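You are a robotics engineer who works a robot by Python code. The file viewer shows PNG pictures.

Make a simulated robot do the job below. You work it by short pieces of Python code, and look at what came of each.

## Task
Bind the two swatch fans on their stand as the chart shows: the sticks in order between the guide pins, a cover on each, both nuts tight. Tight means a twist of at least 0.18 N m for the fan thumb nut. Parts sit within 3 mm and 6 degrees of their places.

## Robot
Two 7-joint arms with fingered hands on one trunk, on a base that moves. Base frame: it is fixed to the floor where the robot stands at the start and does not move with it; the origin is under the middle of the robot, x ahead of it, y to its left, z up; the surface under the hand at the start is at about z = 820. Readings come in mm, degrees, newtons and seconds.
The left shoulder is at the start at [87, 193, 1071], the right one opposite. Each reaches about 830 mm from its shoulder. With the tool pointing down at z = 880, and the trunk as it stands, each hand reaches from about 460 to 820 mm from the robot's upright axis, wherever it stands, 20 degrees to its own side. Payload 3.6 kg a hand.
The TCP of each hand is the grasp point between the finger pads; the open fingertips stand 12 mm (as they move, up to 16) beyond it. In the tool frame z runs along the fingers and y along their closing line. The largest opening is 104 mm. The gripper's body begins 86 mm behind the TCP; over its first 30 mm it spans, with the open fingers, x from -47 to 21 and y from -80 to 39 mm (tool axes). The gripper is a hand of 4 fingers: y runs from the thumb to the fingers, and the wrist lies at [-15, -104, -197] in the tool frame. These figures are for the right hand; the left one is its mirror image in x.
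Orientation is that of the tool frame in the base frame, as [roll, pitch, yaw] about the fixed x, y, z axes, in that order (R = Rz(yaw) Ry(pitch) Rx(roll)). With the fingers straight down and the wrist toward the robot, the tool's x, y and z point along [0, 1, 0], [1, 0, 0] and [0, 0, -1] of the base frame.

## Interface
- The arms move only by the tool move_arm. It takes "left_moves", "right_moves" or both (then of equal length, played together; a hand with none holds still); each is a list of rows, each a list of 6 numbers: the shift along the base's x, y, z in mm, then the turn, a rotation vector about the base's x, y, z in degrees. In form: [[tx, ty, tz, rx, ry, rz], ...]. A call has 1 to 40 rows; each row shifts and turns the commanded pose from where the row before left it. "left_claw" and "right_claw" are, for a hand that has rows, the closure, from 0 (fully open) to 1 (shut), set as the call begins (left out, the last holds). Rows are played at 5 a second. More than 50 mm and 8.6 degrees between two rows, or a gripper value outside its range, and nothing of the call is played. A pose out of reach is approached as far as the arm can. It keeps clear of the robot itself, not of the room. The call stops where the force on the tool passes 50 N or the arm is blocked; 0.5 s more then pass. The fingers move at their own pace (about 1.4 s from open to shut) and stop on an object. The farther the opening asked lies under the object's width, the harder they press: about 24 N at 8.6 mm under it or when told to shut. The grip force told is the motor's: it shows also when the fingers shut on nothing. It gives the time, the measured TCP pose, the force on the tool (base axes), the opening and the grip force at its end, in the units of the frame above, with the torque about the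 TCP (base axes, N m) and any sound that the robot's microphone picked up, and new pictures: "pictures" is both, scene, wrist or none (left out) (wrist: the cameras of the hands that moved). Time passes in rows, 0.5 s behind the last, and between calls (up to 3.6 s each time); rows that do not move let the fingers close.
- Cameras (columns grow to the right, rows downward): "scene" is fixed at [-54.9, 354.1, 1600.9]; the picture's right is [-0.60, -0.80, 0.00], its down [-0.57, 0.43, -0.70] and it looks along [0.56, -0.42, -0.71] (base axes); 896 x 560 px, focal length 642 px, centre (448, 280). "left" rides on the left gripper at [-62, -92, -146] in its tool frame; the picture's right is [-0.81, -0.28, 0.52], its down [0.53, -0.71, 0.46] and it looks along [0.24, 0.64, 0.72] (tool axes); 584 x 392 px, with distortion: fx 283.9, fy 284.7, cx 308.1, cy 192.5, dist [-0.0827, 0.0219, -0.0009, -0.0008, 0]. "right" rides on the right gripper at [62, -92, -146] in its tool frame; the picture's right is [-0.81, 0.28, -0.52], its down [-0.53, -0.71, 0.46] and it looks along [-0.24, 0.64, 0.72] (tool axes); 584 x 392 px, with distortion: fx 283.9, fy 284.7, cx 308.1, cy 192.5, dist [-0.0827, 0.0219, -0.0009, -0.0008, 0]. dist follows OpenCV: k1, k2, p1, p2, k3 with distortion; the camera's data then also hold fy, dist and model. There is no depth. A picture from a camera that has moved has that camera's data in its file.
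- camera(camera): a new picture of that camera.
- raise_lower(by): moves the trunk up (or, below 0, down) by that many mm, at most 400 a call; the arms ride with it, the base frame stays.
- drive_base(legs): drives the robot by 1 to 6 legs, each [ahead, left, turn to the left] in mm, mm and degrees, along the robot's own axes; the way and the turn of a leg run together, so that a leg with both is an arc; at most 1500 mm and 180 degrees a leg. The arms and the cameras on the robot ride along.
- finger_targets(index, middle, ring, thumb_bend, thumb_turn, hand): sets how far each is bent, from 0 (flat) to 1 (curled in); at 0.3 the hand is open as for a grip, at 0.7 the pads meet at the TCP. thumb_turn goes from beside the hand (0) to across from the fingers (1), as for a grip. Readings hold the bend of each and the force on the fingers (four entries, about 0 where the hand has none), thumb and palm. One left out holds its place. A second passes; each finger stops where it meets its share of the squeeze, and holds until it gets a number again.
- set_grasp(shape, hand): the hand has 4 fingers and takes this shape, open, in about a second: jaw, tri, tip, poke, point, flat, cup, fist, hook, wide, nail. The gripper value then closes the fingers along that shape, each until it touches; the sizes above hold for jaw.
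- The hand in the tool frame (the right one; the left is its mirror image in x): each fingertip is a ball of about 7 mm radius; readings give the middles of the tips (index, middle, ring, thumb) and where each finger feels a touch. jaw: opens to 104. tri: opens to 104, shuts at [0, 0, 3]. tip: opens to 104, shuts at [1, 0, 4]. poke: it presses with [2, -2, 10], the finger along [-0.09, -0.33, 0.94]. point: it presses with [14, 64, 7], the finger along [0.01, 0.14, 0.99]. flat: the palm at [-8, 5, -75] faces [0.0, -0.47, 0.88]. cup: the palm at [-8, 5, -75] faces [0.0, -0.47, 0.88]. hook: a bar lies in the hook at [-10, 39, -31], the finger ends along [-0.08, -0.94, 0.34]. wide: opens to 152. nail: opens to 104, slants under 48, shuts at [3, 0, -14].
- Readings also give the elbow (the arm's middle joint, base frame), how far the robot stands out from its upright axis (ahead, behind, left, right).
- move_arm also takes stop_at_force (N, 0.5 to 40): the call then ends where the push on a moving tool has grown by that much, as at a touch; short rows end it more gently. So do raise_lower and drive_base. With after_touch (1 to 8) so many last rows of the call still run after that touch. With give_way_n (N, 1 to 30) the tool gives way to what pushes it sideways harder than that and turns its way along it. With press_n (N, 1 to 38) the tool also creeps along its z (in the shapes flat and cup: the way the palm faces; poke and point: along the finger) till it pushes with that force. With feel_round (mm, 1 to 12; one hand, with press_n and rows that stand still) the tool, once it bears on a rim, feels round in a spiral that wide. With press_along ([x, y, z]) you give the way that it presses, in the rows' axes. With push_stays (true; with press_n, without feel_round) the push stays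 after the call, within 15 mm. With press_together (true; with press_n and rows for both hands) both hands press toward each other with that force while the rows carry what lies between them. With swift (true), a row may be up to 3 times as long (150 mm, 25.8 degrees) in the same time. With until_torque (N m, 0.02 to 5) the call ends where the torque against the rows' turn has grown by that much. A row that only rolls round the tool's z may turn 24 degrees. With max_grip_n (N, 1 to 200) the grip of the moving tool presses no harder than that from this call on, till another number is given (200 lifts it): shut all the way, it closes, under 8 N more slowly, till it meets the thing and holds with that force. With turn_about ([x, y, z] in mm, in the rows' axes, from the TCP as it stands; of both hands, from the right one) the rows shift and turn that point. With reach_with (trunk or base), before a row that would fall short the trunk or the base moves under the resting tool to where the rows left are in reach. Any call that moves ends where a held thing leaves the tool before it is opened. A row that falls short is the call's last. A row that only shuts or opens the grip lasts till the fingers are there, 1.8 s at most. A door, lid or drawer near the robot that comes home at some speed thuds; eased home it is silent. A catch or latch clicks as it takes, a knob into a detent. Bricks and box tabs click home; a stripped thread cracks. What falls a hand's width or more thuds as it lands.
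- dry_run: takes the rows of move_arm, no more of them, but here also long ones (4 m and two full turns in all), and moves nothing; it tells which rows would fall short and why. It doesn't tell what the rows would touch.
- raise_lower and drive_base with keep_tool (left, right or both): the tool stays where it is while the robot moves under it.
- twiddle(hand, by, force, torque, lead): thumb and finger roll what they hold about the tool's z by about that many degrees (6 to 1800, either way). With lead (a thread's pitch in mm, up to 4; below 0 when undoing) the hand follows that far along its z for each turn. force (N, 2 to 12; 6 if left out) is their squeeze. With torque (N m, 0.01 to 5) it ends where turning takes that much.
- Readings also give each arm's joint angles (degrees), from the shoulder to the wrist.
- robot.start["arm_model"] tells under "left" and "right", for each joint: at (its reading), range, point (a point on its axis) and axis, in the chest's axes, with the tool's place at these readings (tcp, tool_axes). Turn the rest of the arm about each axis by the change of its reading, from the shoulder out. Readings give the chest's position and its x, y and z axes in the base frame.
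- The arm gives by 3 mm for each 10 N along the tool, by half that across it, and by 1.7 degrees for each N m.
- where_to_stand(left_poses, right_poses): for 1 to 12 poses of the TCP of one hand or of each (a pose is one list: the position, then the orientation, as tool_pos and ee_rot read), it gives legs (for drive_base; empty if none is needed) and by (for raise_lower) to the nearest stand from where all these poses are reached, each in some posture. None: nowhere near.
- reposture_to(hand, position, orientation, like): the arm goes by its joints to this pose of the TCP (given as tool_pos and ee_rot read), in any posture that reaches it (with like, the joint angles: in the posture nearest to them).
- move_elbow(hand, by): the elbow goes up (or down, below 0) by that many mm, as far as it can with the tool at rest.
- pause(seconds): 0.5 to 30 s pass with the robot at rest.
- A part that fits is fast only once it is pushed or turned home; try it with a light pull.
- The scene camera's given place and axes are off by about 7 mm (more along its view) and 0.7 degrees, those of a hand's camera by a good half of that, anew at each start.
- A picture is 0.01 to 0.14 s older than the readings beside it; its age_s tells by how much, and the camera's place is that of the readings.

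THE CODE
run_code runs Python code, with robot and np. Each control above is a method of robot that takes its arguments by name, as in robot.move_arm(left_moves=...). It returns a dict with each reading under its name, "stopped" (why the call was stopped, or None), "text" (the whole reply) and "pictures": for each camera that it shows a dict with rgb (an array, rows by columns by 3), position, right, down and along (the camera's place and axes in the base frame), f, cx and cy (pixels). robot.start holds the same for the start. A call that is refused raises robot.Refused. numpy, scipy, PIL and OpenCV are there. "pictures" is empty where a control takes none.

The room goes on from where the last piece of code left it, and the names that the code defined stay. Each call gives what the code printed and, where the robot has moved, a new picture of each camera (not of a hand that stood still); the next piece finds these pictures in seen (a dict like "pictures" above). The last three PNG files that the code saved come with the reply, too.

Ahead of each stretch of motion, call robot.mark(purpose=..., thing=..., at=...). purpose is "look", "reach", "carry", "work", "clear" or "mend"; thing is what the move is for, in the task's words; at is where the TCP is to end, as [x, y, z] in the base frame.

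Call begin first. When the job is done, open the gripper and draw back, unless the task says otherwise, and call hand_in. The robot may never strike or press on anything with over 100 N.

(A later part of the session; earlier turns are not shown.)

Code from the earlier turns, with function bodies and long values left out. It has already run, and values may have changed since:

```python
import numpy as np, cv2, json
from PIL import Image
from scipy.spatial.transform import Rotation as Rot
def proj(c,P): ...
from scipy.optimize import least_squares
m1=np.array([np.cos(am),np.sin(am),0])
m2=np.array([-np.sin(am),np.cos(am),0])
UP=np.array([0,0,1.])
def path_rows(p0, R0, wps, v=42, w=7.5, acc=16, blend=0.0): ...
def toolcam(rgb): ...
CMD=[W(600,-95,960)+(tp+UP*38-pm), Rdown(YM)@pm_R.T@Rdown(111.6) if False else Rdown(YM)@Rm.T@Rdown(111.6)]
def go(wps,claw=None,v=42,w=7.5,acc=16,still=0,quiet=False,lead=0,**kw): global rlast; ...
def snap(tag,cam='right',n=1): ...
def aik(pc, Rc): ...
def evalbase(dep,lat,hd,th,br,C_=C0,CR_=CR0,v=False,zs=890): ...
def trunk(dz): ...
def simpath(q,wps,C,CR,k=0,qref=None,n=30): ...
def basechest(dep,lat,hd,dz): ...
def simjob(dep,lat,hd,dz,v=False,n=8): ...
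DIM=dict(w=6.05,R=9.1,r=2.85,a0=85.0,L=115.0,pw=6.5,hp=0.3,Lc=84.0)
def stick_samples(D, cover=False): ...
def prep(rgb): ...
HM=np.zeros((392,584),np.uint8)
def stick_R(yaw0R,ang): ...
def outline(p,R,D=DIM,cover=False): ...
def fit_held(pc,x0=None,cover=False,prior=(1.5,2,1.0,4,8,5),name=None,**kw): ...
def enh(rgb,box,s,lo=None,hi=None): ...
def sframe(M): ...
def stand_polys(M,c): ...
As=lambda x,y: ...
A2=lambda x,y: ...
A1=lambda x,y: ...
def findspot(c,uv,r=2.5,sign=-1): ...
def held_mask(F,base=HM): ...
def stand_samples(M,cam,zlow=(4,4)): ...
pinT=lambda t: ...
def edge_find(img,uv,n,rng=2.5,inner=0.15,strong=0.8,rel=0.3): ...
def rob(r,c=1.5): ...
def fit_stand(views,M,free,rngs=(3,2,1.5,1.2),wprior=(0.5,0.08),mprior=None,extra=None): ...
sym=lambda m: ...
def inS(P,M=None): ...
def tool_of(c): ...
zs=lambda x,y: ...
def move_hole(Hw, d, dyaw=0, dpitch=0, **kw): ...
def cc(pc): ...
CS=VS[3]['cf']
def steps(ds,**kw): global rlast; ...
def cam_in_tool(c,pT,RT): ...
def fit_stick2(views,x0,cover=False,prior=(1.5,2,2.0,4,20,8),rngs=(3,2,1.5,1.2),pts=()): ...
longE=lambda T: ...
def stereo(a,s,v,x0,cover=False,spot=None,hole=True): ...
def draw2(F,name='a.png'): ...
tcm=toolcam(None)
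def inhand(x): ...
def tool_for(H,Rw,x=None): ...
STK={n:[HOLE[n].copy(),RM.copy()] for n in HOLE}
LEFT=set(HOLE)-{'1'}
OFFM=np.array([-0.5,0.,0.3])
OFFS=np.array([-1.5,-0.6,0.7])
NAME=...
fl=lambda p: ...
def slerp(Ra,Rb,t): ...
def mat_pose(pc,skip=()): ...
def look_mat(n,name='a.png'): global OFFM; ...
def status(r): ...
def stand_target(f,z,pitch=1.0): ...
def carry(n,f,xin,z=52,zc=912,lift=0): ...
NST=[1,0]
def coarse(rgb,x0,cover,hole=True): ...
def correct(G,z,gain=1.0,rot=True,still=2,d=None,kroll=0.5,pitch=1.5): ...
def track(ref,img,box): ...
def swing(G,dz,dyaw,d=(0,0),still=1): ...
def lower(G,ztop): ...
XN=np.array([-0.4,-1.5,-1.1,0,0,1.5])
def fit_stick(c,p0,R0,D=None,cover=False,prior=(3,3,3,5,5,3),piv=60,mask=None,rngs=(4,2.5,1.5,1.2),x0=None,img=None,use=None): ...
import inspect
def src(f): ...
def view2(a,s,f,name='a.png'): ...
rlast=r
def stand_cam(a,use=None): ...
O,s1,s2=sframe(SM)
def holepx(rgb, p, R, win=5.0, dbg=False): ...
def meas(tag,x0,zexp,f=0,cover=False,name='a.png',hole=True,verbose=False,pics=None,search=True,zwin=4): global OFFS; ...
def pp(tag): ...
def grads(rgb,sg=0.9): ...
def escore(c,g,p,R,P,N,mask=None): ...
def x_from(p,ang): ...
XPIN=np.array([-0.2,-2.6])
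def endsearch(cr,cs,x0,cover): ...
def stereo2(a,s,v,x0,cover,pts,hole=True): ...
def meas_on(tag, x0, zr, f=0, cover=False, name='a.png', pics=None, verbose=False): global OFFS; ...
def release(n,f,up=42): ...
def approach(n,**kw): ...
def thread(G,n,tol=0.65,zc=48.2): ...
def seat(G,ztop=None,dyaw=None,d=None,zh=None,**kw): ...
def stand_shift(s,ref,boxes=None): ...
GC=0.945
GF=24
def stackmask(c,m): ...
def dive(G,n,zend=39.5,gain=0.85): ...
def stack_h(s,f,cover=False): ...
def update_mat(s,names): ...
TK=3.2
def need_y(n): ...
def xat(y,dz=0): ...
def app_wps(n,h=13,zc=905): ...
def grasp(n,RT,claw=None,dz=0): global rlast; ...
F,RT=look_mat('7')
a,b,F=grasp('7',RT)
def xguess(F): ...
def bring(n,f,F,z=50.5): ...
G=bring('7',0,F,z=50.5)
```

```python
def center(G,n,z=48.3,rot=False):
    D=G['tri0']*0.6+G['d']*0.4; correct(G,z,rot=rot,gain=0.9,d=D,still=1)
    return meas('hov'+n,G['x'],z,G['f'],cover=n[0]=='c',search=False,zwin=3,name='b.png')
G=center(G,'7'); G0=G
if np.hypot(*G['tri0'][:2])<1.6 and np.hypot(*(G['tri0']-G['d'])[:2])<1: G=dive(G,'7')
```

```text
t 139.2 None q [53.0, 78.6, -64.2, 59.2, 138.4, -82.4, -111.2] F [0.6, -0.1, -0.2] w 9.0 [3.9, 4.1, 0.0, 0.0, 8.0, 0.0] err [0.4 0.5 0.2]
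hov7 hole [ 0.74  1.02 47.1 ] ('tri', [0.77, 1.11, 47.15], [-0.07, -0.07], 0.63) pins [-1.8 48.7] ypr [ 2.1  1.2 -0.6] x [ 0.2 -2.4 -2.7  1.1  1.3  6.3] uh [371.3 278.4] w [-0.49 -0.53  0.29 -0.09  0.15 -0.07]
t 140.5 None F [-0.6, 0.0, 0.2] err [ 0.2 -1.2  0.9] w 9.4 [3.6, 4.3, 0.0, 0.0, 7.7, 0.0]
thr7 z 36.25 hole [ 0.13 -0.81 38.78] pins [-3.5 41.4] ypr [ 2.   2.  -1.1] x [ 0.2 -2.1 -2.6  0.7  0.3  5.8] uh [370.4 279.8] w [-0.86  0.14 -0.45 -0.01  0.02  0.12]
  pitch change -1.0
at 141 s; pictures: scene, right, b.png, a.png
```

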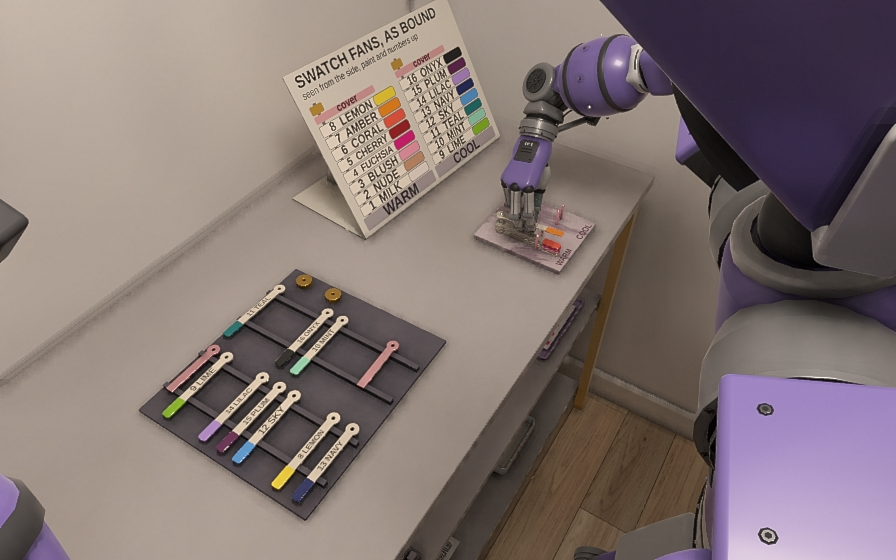

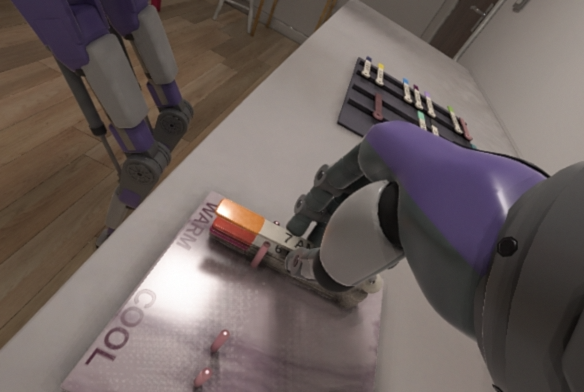

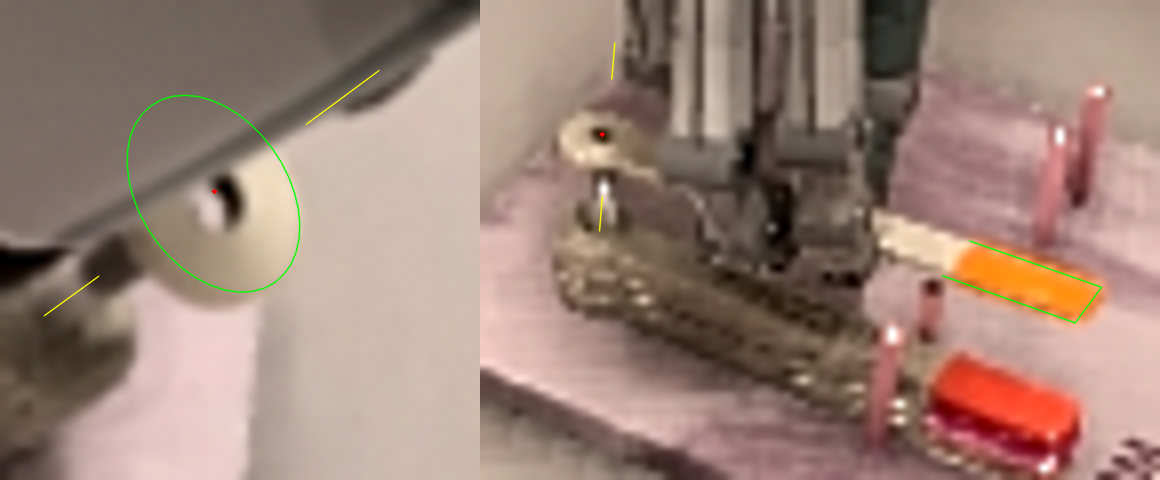

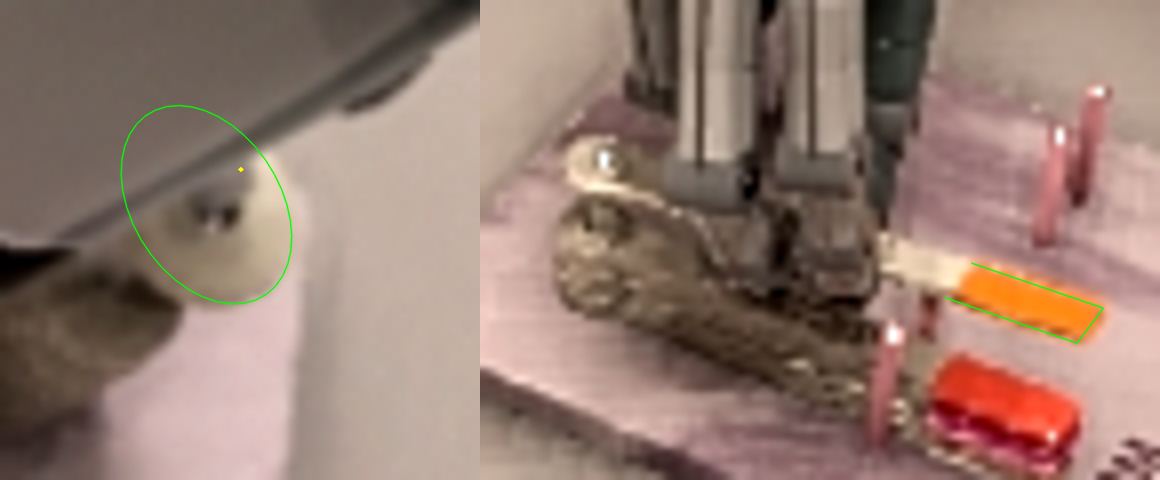

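```python
a,s=seat(G,ztop=26.5)
```

```text
t 142.1 None q [50.5, 76.6, -64.2, 56.9, 140.0, -79.8, -112.3] F [-0.5, 0.5, 0.2] w 9.1 [4.2, 4.2, 0.0, 0.0, 8.2, 0.0] err [-0.1 -1.2  0. ]
  dyaw -2.41 dz 14.3 [[7.8, 11.3, 4.1], [-9.0, 12.4, 4.0], [-25.4, -3.6, -66.1], [-0.6, -10.1, 2.6]] [[7.7, 6.2, 2.6], [-8.9, 7.1, 3.3], None, [0.0, -4.6, 2.7]]
at 142 s; pictures: scene, right, a.png
```

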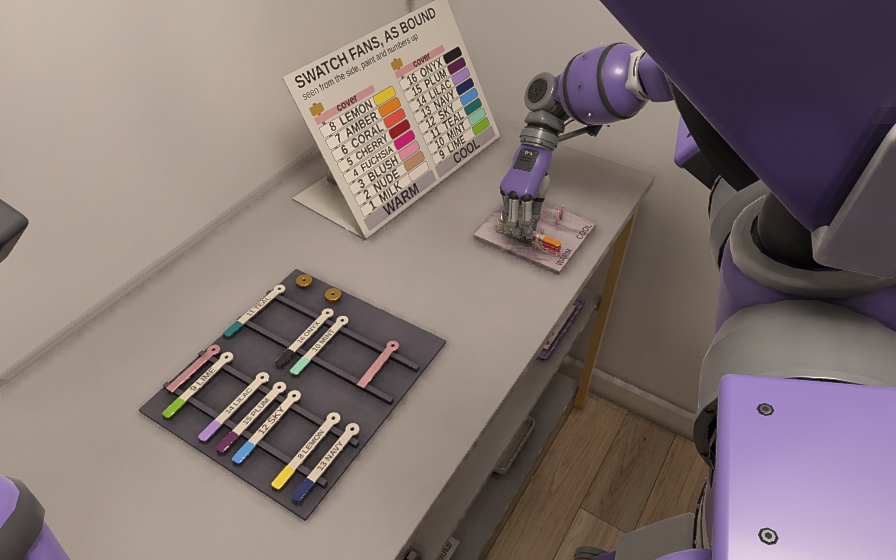

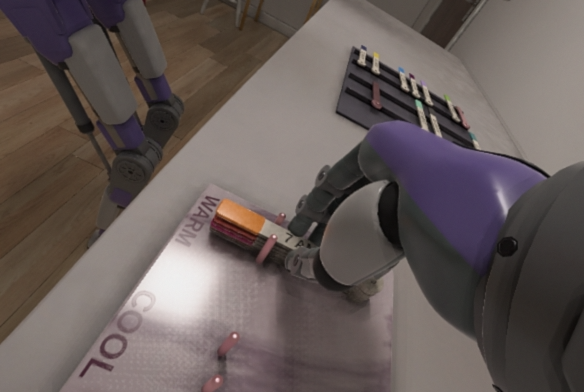

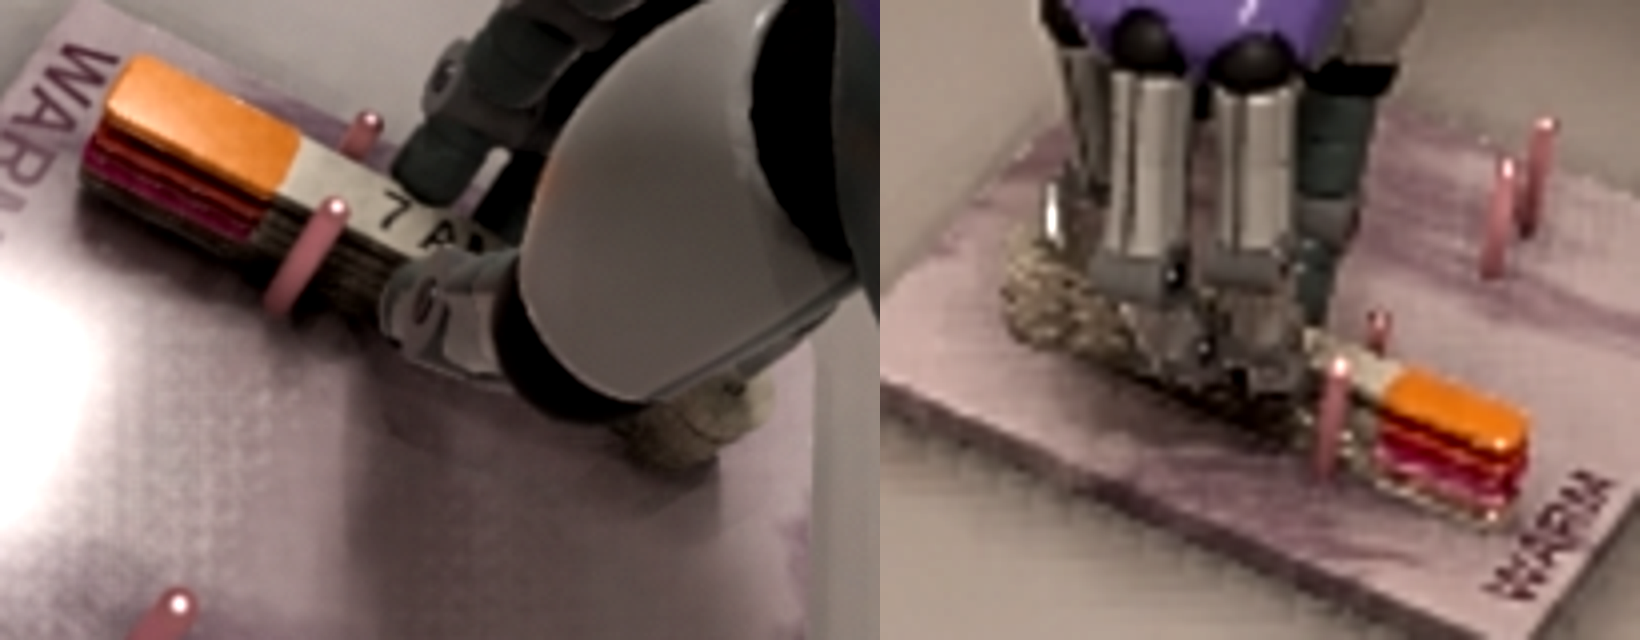

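```python
a,s=release('7',0,up=38)
print(stack_h(s,0)[1:])
r=approach('8'); F,RT=look_mat('8')
```

```text
t 143.9 None q [51.4, 81.8, -62.5, 63.6, 139.9, -80.3, -108.1] F [0.0, 0.2, 0.3] w 14.4 [0.1, 0.1, 0.1, 0.0, 0.1, 0.0] err [-0.   0.9 -1. ]
(array([-0.6 , -0.3 , 23.61]), array([-100.57,   -1.11,   21.25]))
t 147.5 None q [57.2, 18.0, -68.4, 98.7, 5.9, -84.5, 83.1] F [1.0, 0.2, -1.1] w 14.4 [0.1, 0.0, 0.0, 0.0, 0.1, 0.0] err [-0.   1.2  0.1]
look 8 w [ 0.56  0.27  0.22  0.02 -0.06  0.03] 1 stick [ 0.17  0.07  0.02  0.15  0.02 -0.  ] rms 0.37 off [0.14 1.07 0.41]
at 148 s; pictures: scene, right, c.png, a.png
```

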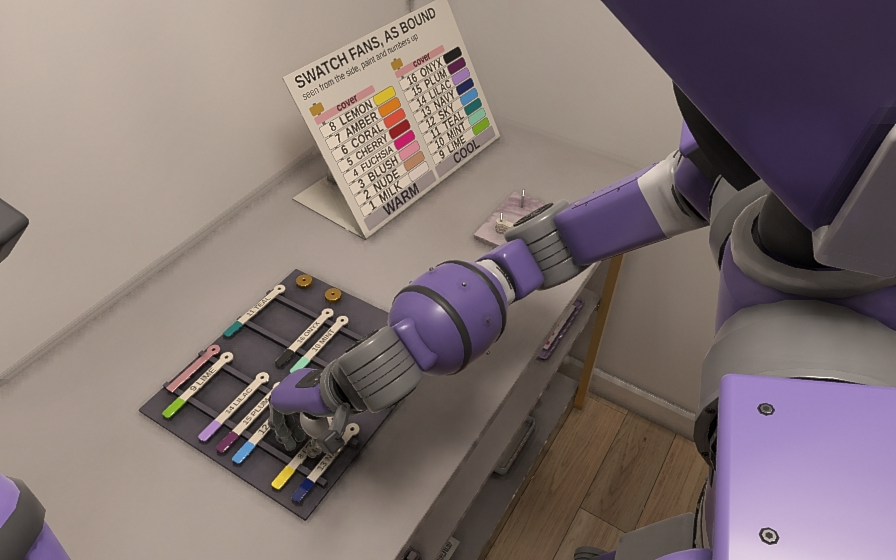

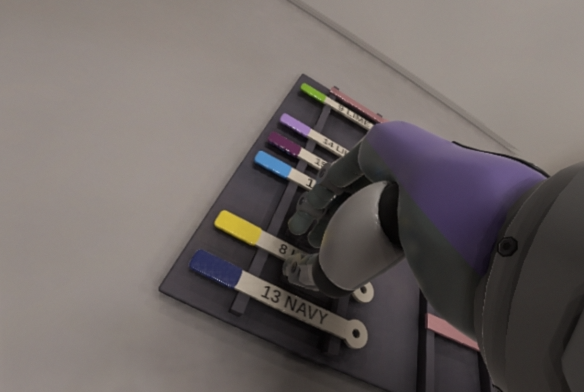

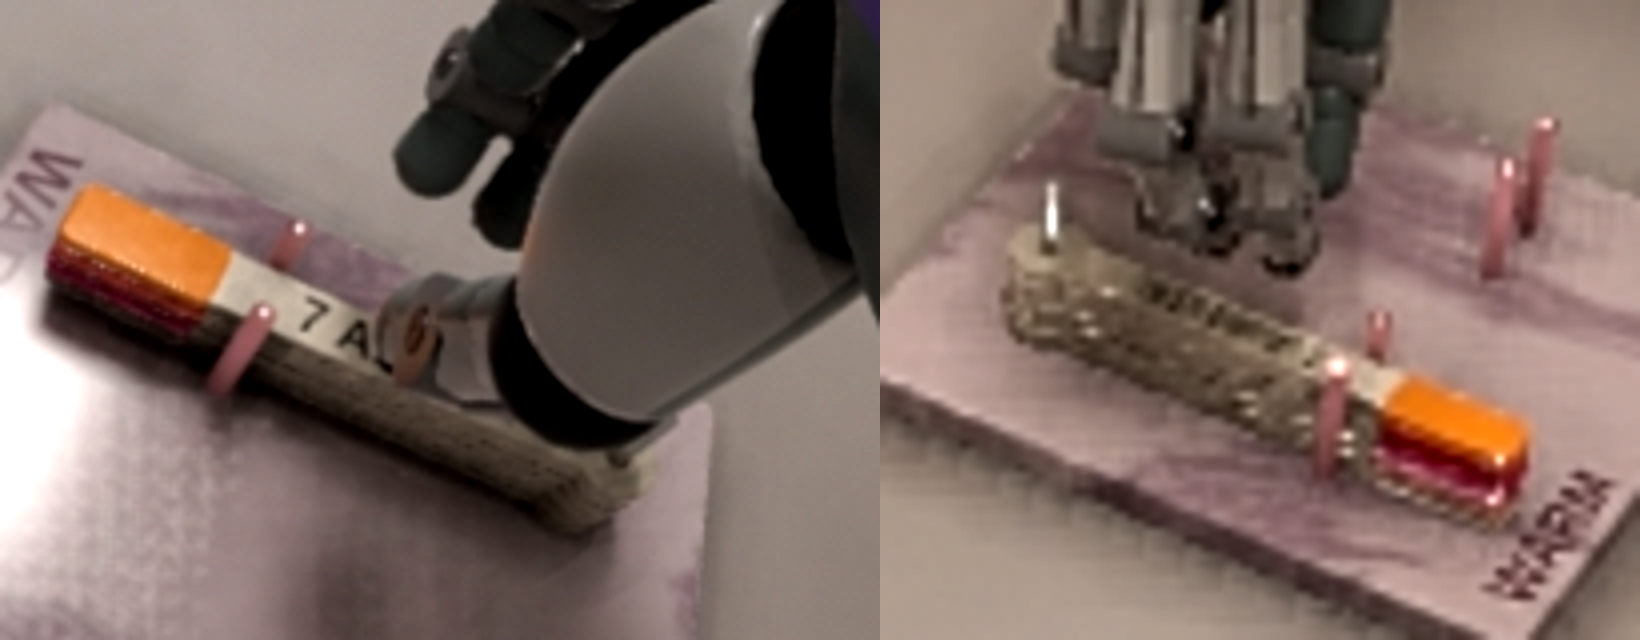

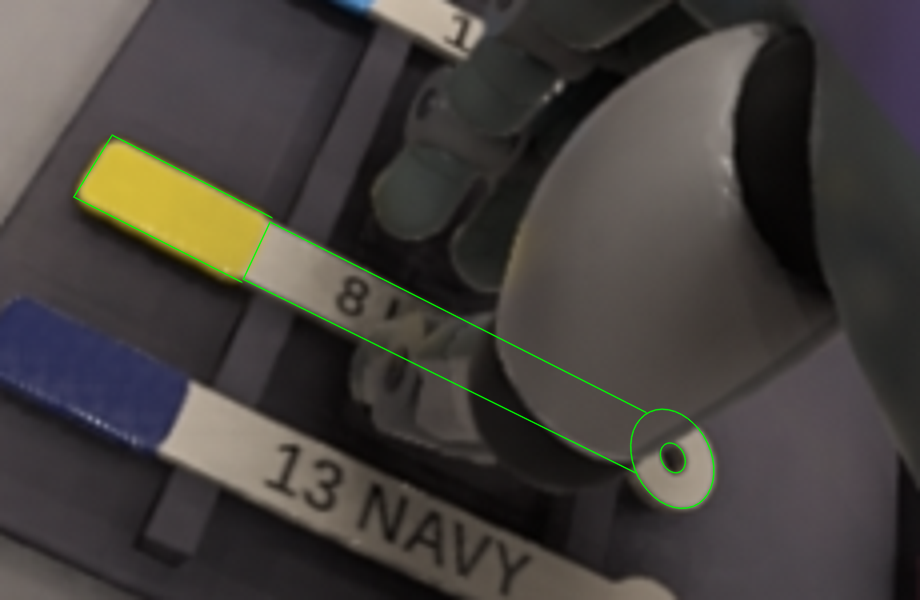

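```python
iCool2=snap('coolpost','scene',n=10)
def sane(F):
    x=F['x']; ok=abs(x[0])<2.5 and abs(x[1]+0.8)<2.5 and abs(x[3])<5 and abs(x[5])<7 and min(rlast['right_finger forces'][0],rlast['right_finger forces'][1])>2
    if not ok: print('grip not as expected')
    return ok
a,b,F=grasp('8',RT)
if sane(F): G=bring('8',0,F,z=50)
```

```text
t 148.4 None q [56.1, 18.3, -68.8, 97.2, 4.8, -82.3, 83.5] F [-0.9, 0.7, 0.3] w 14.4 [0.0, 0.1, 0.0, 0.0, 0.1, 0.0] err [ 0.1  0.8 -0.8]
Traceback (most recent call last):
  File "code138", line 6, in <module>
    a,b,F=grasp('8',RT)
          ~~~~~^^^^^^^^
  File "code132", line 20, in grasp
    r=go(wps,v=8 if y<2.5 else 5,acc=5 if y<2.5 else 3,quiet=True,claw=claw); status(r); print('need',round(y,1),r['right_touch'])
                                                                                                                 ~^^^^^^^^^^^^^^^
KeyError: 'right_touch'
at 148 s; pictures: scene, right
```

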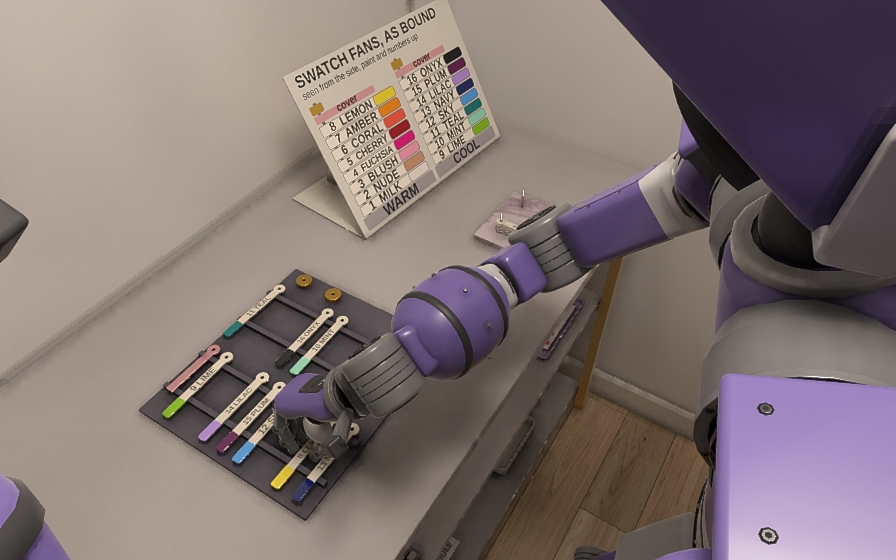

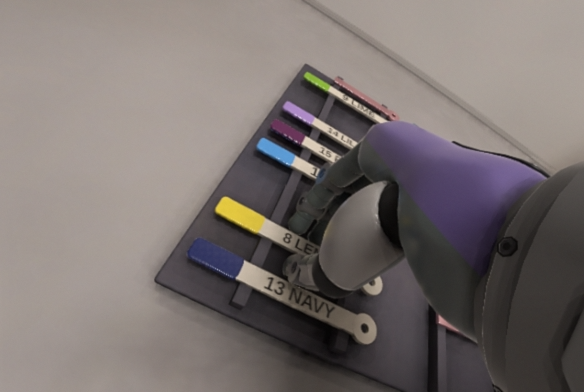

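```python
def shut(n,y=0.3,dz=0):
    global rlast
    a=snap('at'+n,n=2)
    r=robot.move_arm(right_moves=[[0]*6],right_claw=GC,max_grip_n=GF); rlast=r; status(r); print(r['right_fingertips'],r.get('right_touch'),r['right_grasp_force'])
    b=snap('grip'+n,n=2); LEFT.discard(n)
    cov=n[0]=='c'; Fa=fit_held(a,xat(min(y,2.2),dz),cover=cov,prior=(1.5,3,1,4,.3,2.5)); Fb=fit_held(b,[-0.2,-1.0,-0.3,0.3,0,2.2],cover=cov,prior=(1.5,3,1,4,1,4))
    print('at',np.round(Fa['x'],1),'grip',np.round(Fb['x'],1),np.round(proj(tcm,Fb['p']),1))
    Image.fromarray(np.hstack([enh(q['c']['rgb'],(205,165,405,345),4,20,230) for q in (a,b)])).save('b.png'); return a,b,Fb
def grasp(n,RT,claw=None,dz=0):
    y=need_y(n); x=xat(y,dz); R=tool_for(*STK[n],x)[1]; Rc=R@RT.T@CMD[1]; Rc=slerp(R,Rc,0.7)
    P=lambda y_,h:(tool_for(*STK[n],xat(y_,dz))[0]-OFFM+UP*h,Rc)
    wps=[P(y,6),P(y,0)] if y<2.5 else [P(min(y,2.8),5.5),P(max(min(y,2.8),y-2.6),2.7),P(y,0)]
    r=go(wps,v=8 if y<2.5 else 5,acc=5 if y<2.5 else 3,quiet=True,claw=claw); status(r); print('need',round(y,1),r.get('right_touch'))
    return shut(n,y,dz)
exec(inspect.getsource(seat).replace("r['right_touch']","r.get('right_touch')"))
exec(inspect.getsource(bring).replace("r['right_touch']","r.get('right_touch')"))
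a,b,F=shut('8')
if sane(F): G=bring('8',0,F,z=50)
```

```text
t 149.5 None q [56.1, 18.3, -68.8, 97.3, 4.8, -82.3, 83.5] F [-0.2, -0.9, 1.3] w 9.2 [6.6, 5.6, 0.1, 0.0, 12.2, 0.1] err [-0.1  0.8 -0.4]
[[9.3, 11.8, 3.7], [-10.1, 10.5, 3.9], [-24.9, -6.7, -61.5], [-0.1, -10.1, 1.9]] [[8.9, 7.2, 4.5], [-8.8, 5.8, 1.0], None, [0.3, -5.5, 2.7]] 12.3
at [ 0.9 -0.7  0.1 -0.   0.2  1.2] grip [ 1.1 -1.8  0.7 -1.6  3.9  0.9] [374.5 279.8]
t 154.0 None q [56.0, 77.0, -65.2, 58.7, 133.9, -84.3, -106.9] F [0.1, -0.5, -0.8] w 6.9 [4.1, 0.9, 0.2, 0.0, 4.7, 0.1] err [ 0.5  1.2 -0.6]
[[8.7, 11.3, 3.6], [-8.8, 7.5, 2.7], [-24.2, -3.8, -65.4], [-0.1, -10.1, 1.9]] [[7.2, 5.6, 4.2], [-6.2, 10.4, -5.7], None, [0.9, -4.5, 2.1]]
hov8 hole [-6.53 -3.57 57.44] ('tri', [-6.76, -3.48, 57.51], [-0.04, -0.03], 0.53) pins [-0.7 50.8] ypr [-2.1 -5.  -1.2] x [ 7.5 -0.6  1.1 -3.4 11.1  2.9] uh [371.4 275.7] w [-0.01 -0.48  0.08 -0.06  0.12 -0.03]
at 154 s; pictures: scene, right, b.png, a.png
```

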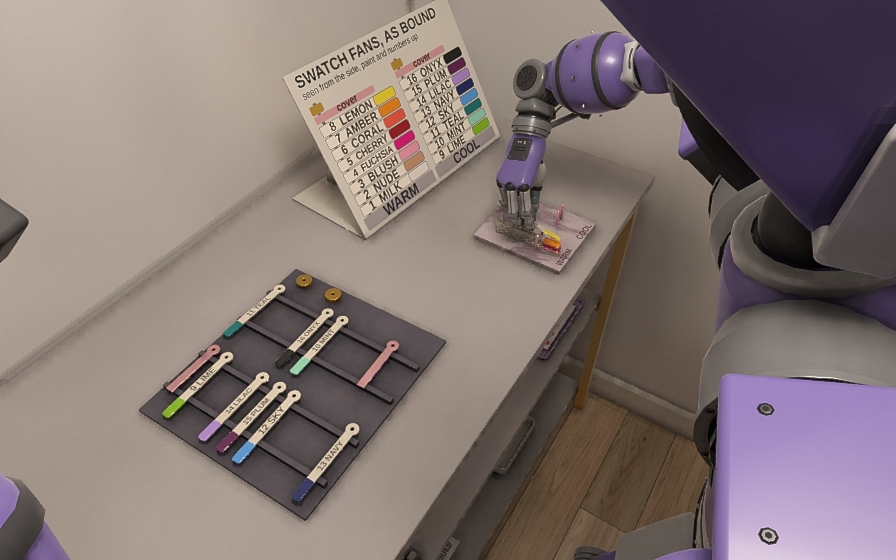

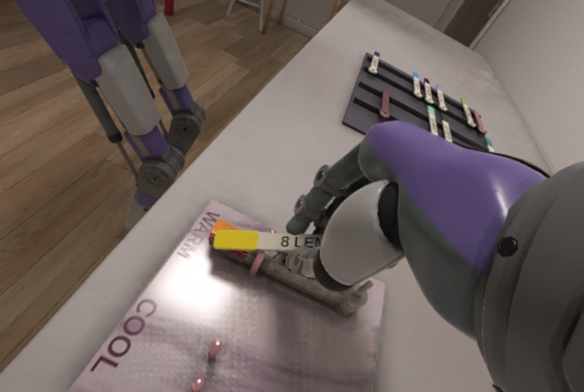

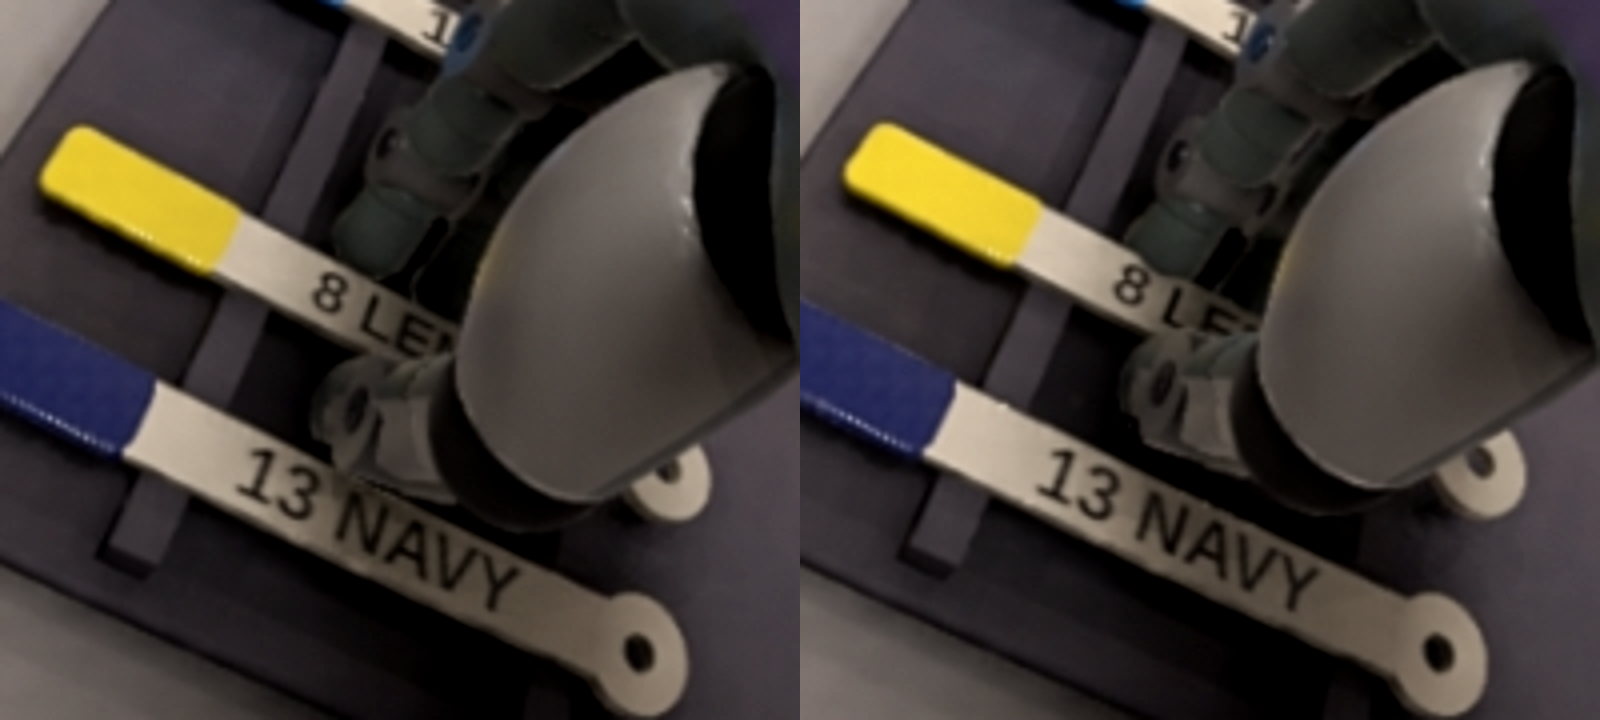

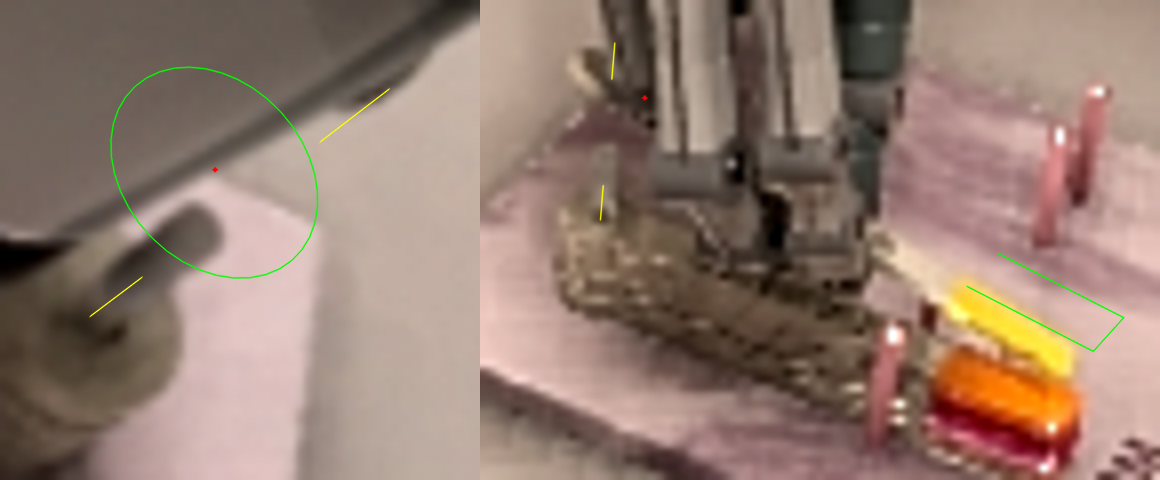

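```python
a,s=pp('hov8')
Image.fromarray(enh(a['c']['rgb'],(195,180,425,330),6,30,220)).save('a.png')
Image.fromarray(enh(s['c']['rgb'],(480,175,580,265),11,30,220)).save('b.png')
print(rlast['text'])
```

```text
t: 154.0
left_tool_pos: [232.8, 494.5, 1272.1]
left_ee_rot: [179.8, 0.0, 125.6]
left_ft_force: [0.9, 0.3, -0.7]
left_mean force: [0.02, -0.02, -0.08]
left_wrist_torque: [0.0, -0.02, 0.04]
left_width: 103.5
left_grasp_force: 0.1
left_shape: jaw
left_bend: [0.3, 0.3, 0.3, 0.3, 0.97]
left_finger forces: [0.0, 0.1, 0.1, 0.0, 0.0, 0.0]
left_fingertips: [[-6.1, 57.8, 3.1], [11.1, 58.9, 4.1], [28.2, 60.5, 0.2], [-0.1, -59.1, 2.3]]
left_joint angles: [93.0, 50.1, -23.6, 101.5, 61.7, -114.6, 26.4]
left_elbow: [-26.1, 443.5, 1232.4]
right_tool_pos: [550.8, -258.6, 880.6]
right_ee_rot: [175.5, -12.7, -156.3]
right_ft_force: [0.1, -0.5, -0.8]
right_mean force: [0.22, -0.11, 0.09]
right_wrist_torque: [0.02, 0.0, 0.03]
right_width: 6.9
right_grasp_force: 4.8
right_shape: tri
right_bend: [0.67, 0.7, 1.0, 0.68, 1.0]
right_finger forces: [4.1, 0.9, 0.2, 0.0, 4.7, 0.1]
right_fingertips: [[8.7, 11.3, 3.6], [-8.8, 7.5, 2.7], [-24.2, -3.8, -65.4], [-0.1, -10.1, 1.9]]
right_touch: [[7.2, 5.6, 4.2], [-6.2, 10.4, -5.7], -, [0.9, -4.5, 2.1]]
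right_joint angles: [56.0, 77.0, -65.2, 58.7, 133.9, -84.3, -106.9]
right_elbow: [392.5, -382.1, 1190.3]
right joints allow a turn about the tool's z of: [70.0, -80.0]
trunk travel left (down, up): [-486.0, 51.0]
robot x, y, heading: [16.3, -47.5, 36.3]
stands out: [567.0, 260.0, 502.0, 680.0]
chest position: [36.4, -32.6, 1267.0]
chest axes: [[0.7717, 0.5561, -0.3086], [-0.5846, 0.8113, 0.0], [0.2504, 0.1804, 0.9512]]
at 154 s; pictures: a.png, b.png
```

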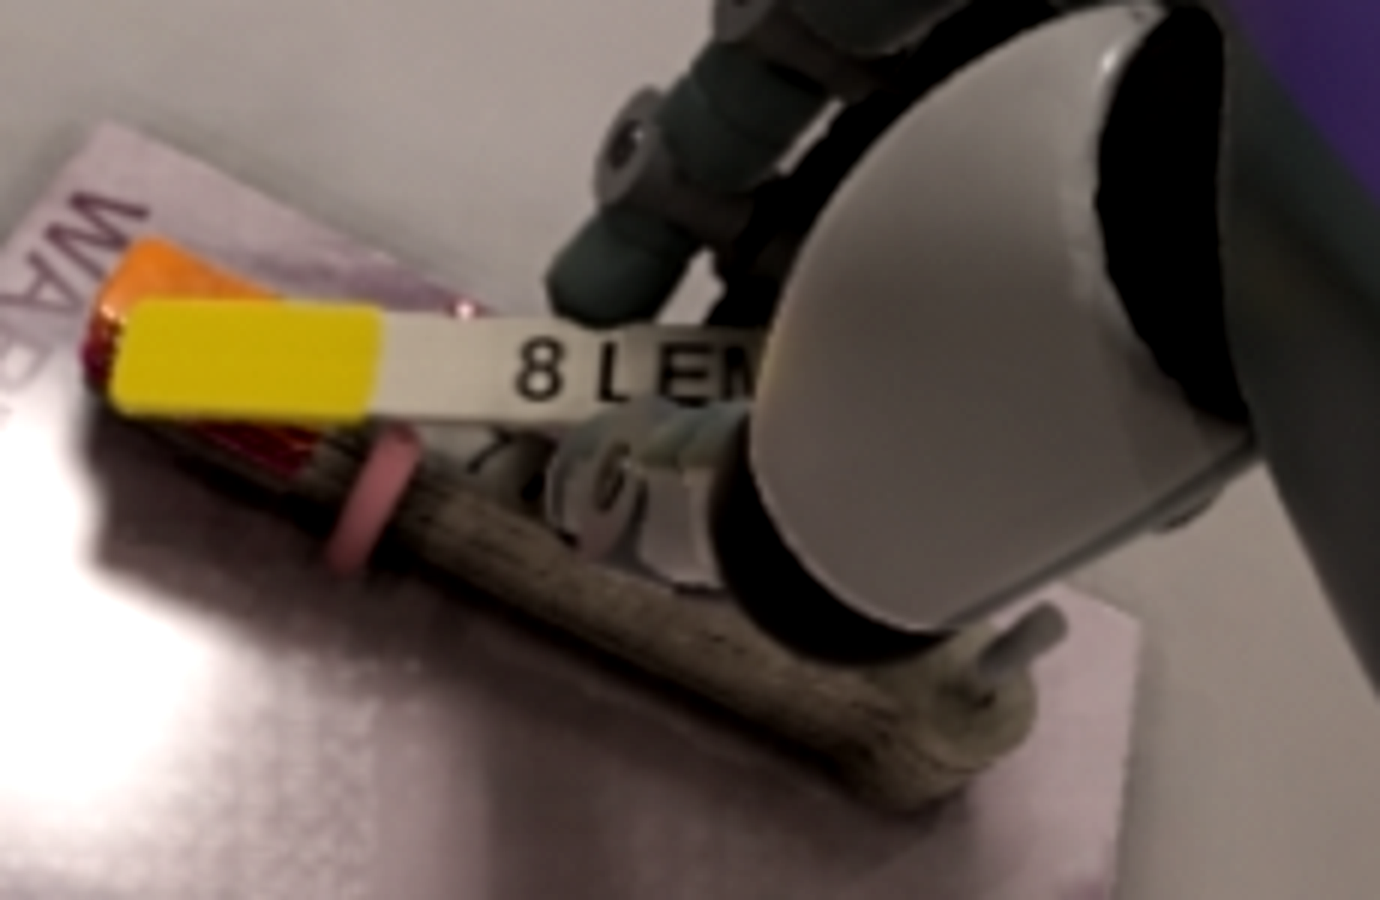

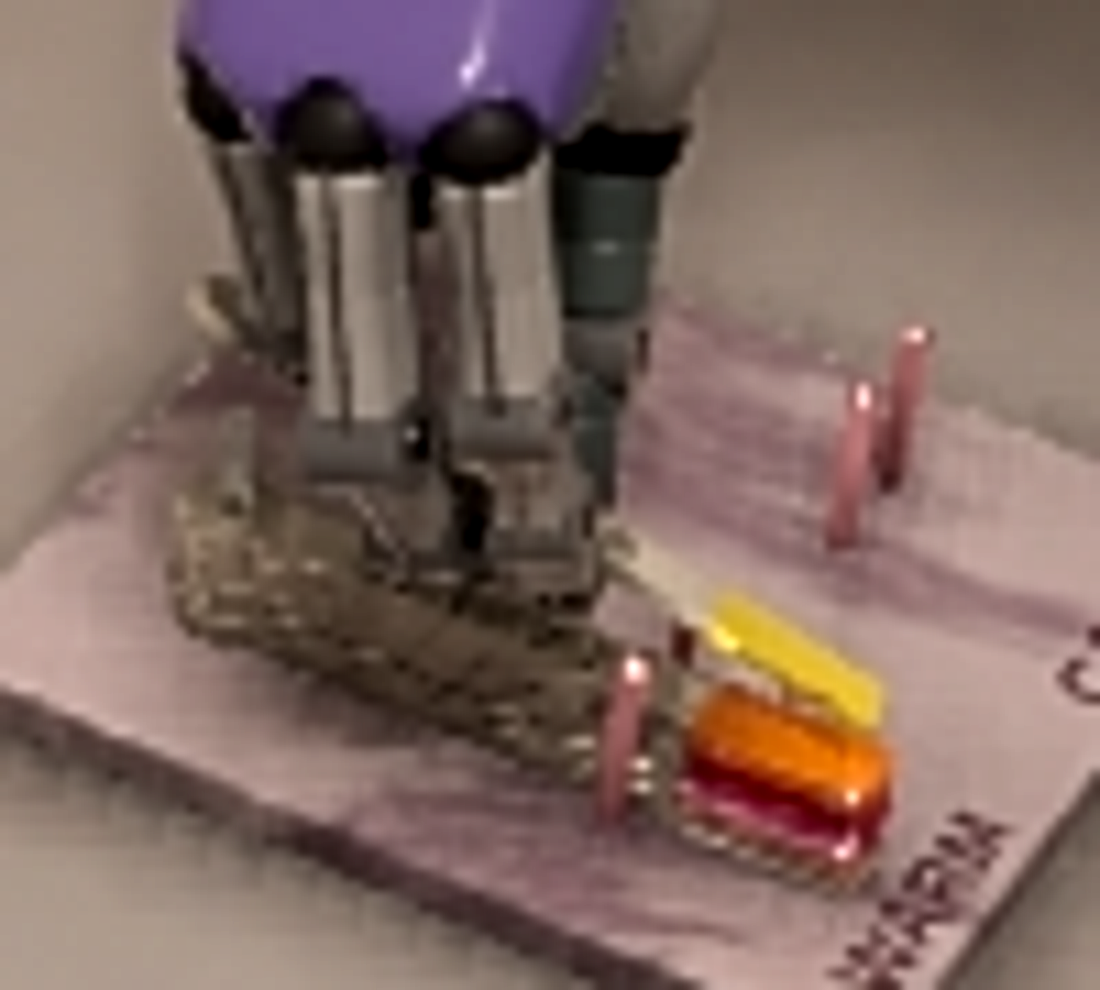

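```python
v,rep=stand_cam(a,use=lambda t:t in ('far','left','post0','tip0','shank0') or pinT(t)); print(v['w'],rep)
pT,RT=tool_of(v['cf']); cs=dict(CS); cs['rgb']=s['c']['rgb']; cs=cam_in_tool(cs,pT,RT); cr=toolcam(a['c']['rgb'])
L_,a0,pw=DIM['L'],DIM['a0'],DIM['pw']
obs=[(cr,[L_,-pw,.3],(215.3,229.0)),(cr,[L_,pw,.3],(212.5,248.7)),(cr,[a0,-pw,.3],(258.7,230.8)),(cr,[a0,pw,.3],(256.5,249.2)),
     (cs,[(a0),0,.3],(545.3,230.2)),(cs,[L_,0,.3],(559.6,239))]
def ff(x):
    p,R=inhand(x); return np.concatenate([proj(c,p+R@np.array(q))-u for c,q,u in obs]+[x[:3]/3])
x=least_squares(ff,[0,0,0,5,15,-20]).x; print(np.round(x,1),np.round(ff(x),1))
V=[dict(c=cr,mask=HM,sel=lambda P,T:(P[:,0]>60),wt=lambda P,T:np.ones(len(P))),dict(c=cs,sel=lambda P,T:(P[:,0]>75),wt=lambda P,T:np.ones(len(P))*.5,ef=dict(strong=3,inner=0,rel=.45))]
F=fit_stick2(V,x,False,prior=(4,4,4,40,40,60),rngs=(2,1.5,1.2,1.2)); F['cs']=cs; F['cr']=cr; print(np.round(F['x'],1),F['res'])
Hw=pT+RT@F['p']; Rw=RT@F['R']
print('hole',inS(Hw),'pins',inS(Hw+76.6*Rw[:,0]),'end',inS(Hw+115*Rw[:,0]),'ypr',np.degrees([np.arcsin(-Rw[:,0]@s2),np.arcsin(Rw[2,0]),np.arcsin(Rw[2,1])]))
draw2(F,'a.png')
```

```text
[-0.57492036 -0.33271678 -0.38859867 -0.08596744 -0.09409496  0.05710914] [{'cap00': (8, -0.22), 'cap01': (9, 0.05), 'cap10': (5, 0.12), 'cap11': (5, -0.01), 'far': (34, 0.06), 'left': (24, -0.66), 'pin00': (2, 0.28), 'pin01': (20, -0.2), 'pin10': (17, -0.52), 'pin11': (12, -0.2), 'post0': (7, 0.64), 'shank0': (13, -0.85), 'tip0': (5, 0.32)}]
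[  1.3  -2.8  -1.2  14.1  29.4 -10.8] [ 0.4  0.2 -0.3 -0.2 -0.2 -0.7 -0.4  0.7 -1.  -0.7 -0.3 -0.1  0.4 -0.9 -0.4]
[ 1.2 -2.7 -1.5 14.1 28.8 -7.5] [{'end': (11, 0.11), 'paint+1': (24, -0.16), 'paint-1': (24, -0.15), 'side+1': (21, 0.05), 'side-1': (16, 0.32), 'start': (11, -0.04)}, {'end': (11, -0.15), 'paint+1': (24, -0.08), 'paint-1': (24, -0.18), 'side+1': (7, -0.35), 'side-1': (7, -0.98), 'start': (11, 0.41)}]
hole [-7.59 13.33 73.13] pins [-75.57  -2.71  41.66] end [-109.64  -10.74   25.89] ypr [ 12.0813147  -24.25019595 -12.36818767]
at 154 s; pictures: a.png
```

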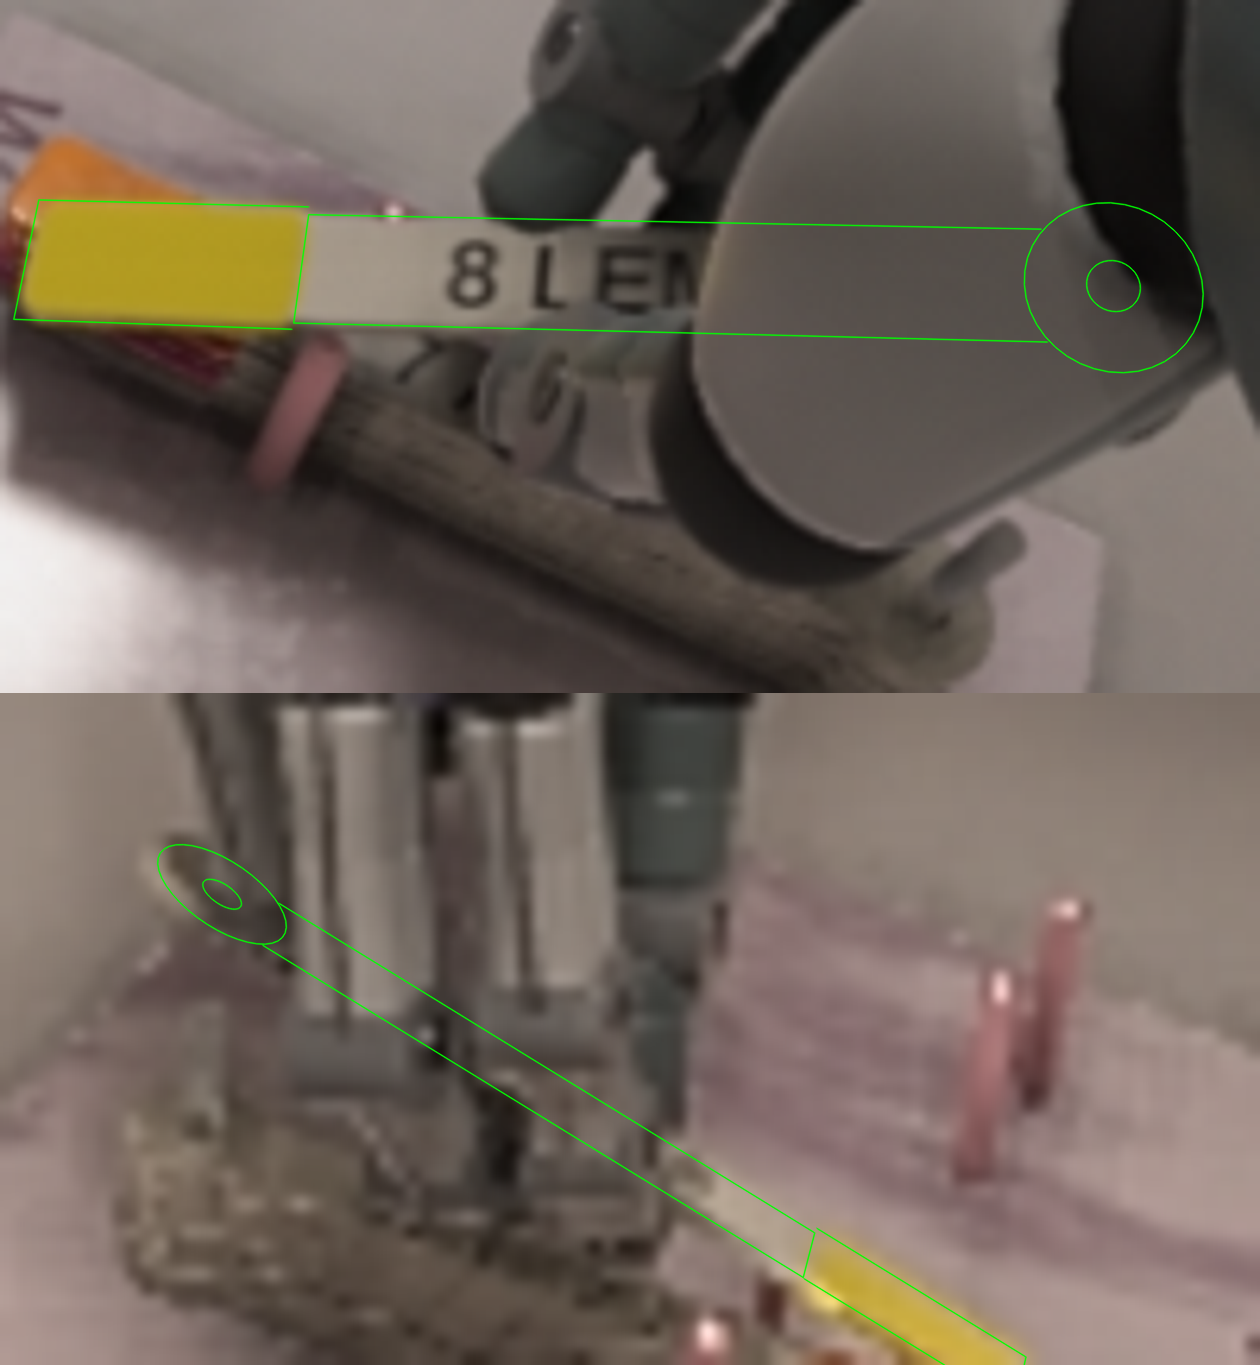

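```python
xs=F['x'].copy(); XS8=xs.copy()
H7,R7=STK['7']; print(H7,np.round(R7,3),STK['10'][0],STK['cR'][0])
Rn=STK['10'][1]; Hn=STK['10'][0]-m1*47
def laypose(pit,roll,h):
    Rw=stick_R(Rn,[0,pit,roll]); pv=np.array([78,0,0]); H=Hn+Rn@pv+UP*h-Rw@pv
    return tool_for(H,Rw,xs),H,Rw
for pit in (5,8,12):
    (p,R),H,Rw=laypose(pit,-3,1.0); tips=[p+R@np.array(t) for t in rlast['right_fingertips']]
    print(pit,'Rw z',np.round(Rw[2],2),'tip bottoms',[round(t[2]-7-828,1) for t in tips],'end bottom',round((H+115*Rw[:,0])[2]-3.2-828,1),'hole',round(H[2]-838.7,1),'backs',[round((p+R@np.array(q))[2]-828,1) for q in ([-9,27,3],[9,27,3])],Rot.from_matrix(R).as_euler('xyz',degrees=True).round(1))
    p0,R0=CMD; st=p0+UP*30; mid=(st+p)/2; mid[2]=915; pre=p+UP*30
    wps=[(st,R0),(mid,slerp(R0,R,.55)),(pre,R),(p+UP*4,R)]
    print(robot.dry_run(right_moves=path_rows(p0,R0,wps,v=30,w=6,acc=10))['text'])
```

```text
[545.58470626  84.34581541 838.59634581] [[-0.405 -0.914 -0.   ]
 [ 0.914 -0.405  0.   ]
 [-0.    -0.     1.   ]] [571.26838962  94.97922544 838.53236876] [486.00483884  59.88051849 838.43944012]
5 Rw z [-0.09 -0.05  0.99] tip bottoms [np.float64(5.9), np.float64(-1.0), np.float64(52.1), np.float64(6.9)] end bottom 5.1 hole 7.6 backs [np.float64(2.2), np.float64(10.8)] [-168.6  -28.6   93.5]
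every row is in reach
right fingertips at the last pose, as now bent (base frame): [[514.0, 137.0, 844.0], [511.0, 120.0, 837.0], [516.0, 73.0, 890.0], [494.0, 125.0, 845.0]]
8 Rw z [-0.14 -0.05  0.99] tip bottoms [np.float64(6.9), np.float64(0.6), np.float64(56.1), np.float64(8.0)] end bottom 3.2 hole 11.7 backs [np.float64(4.1), np.float64(12.0)] [-169.6  -25.8   94. ]
every row is in reach
right fingertips at the last pose, as now bent (base frame): [[514.0, 136.0, 845.0], [511.0, 119.0, 838.0], [516.0, 75.0, 893.0], [494.0, 125.0, 846.0]]
12 Rw z [-0.21 -0.05  0.98] tip bottoms [np.float64(8.1), np.float64(2.9), np.float64(61.2), np.float64(9.5)] end bottom 0.6 hole 17.0 backs [np.float64(6.7), np.float64(13.5)] [-171.   -22.    94.6]
every row is in reach
right fingertips at the last pose, as now bent (base frame): [[514.0, 137.0, 846.0], [511.0, 119.0, 841.0], [514.0, 78.0, 898.0], [494.0, 125.0, 847.0]]
at 154 s; pictures: scene
```

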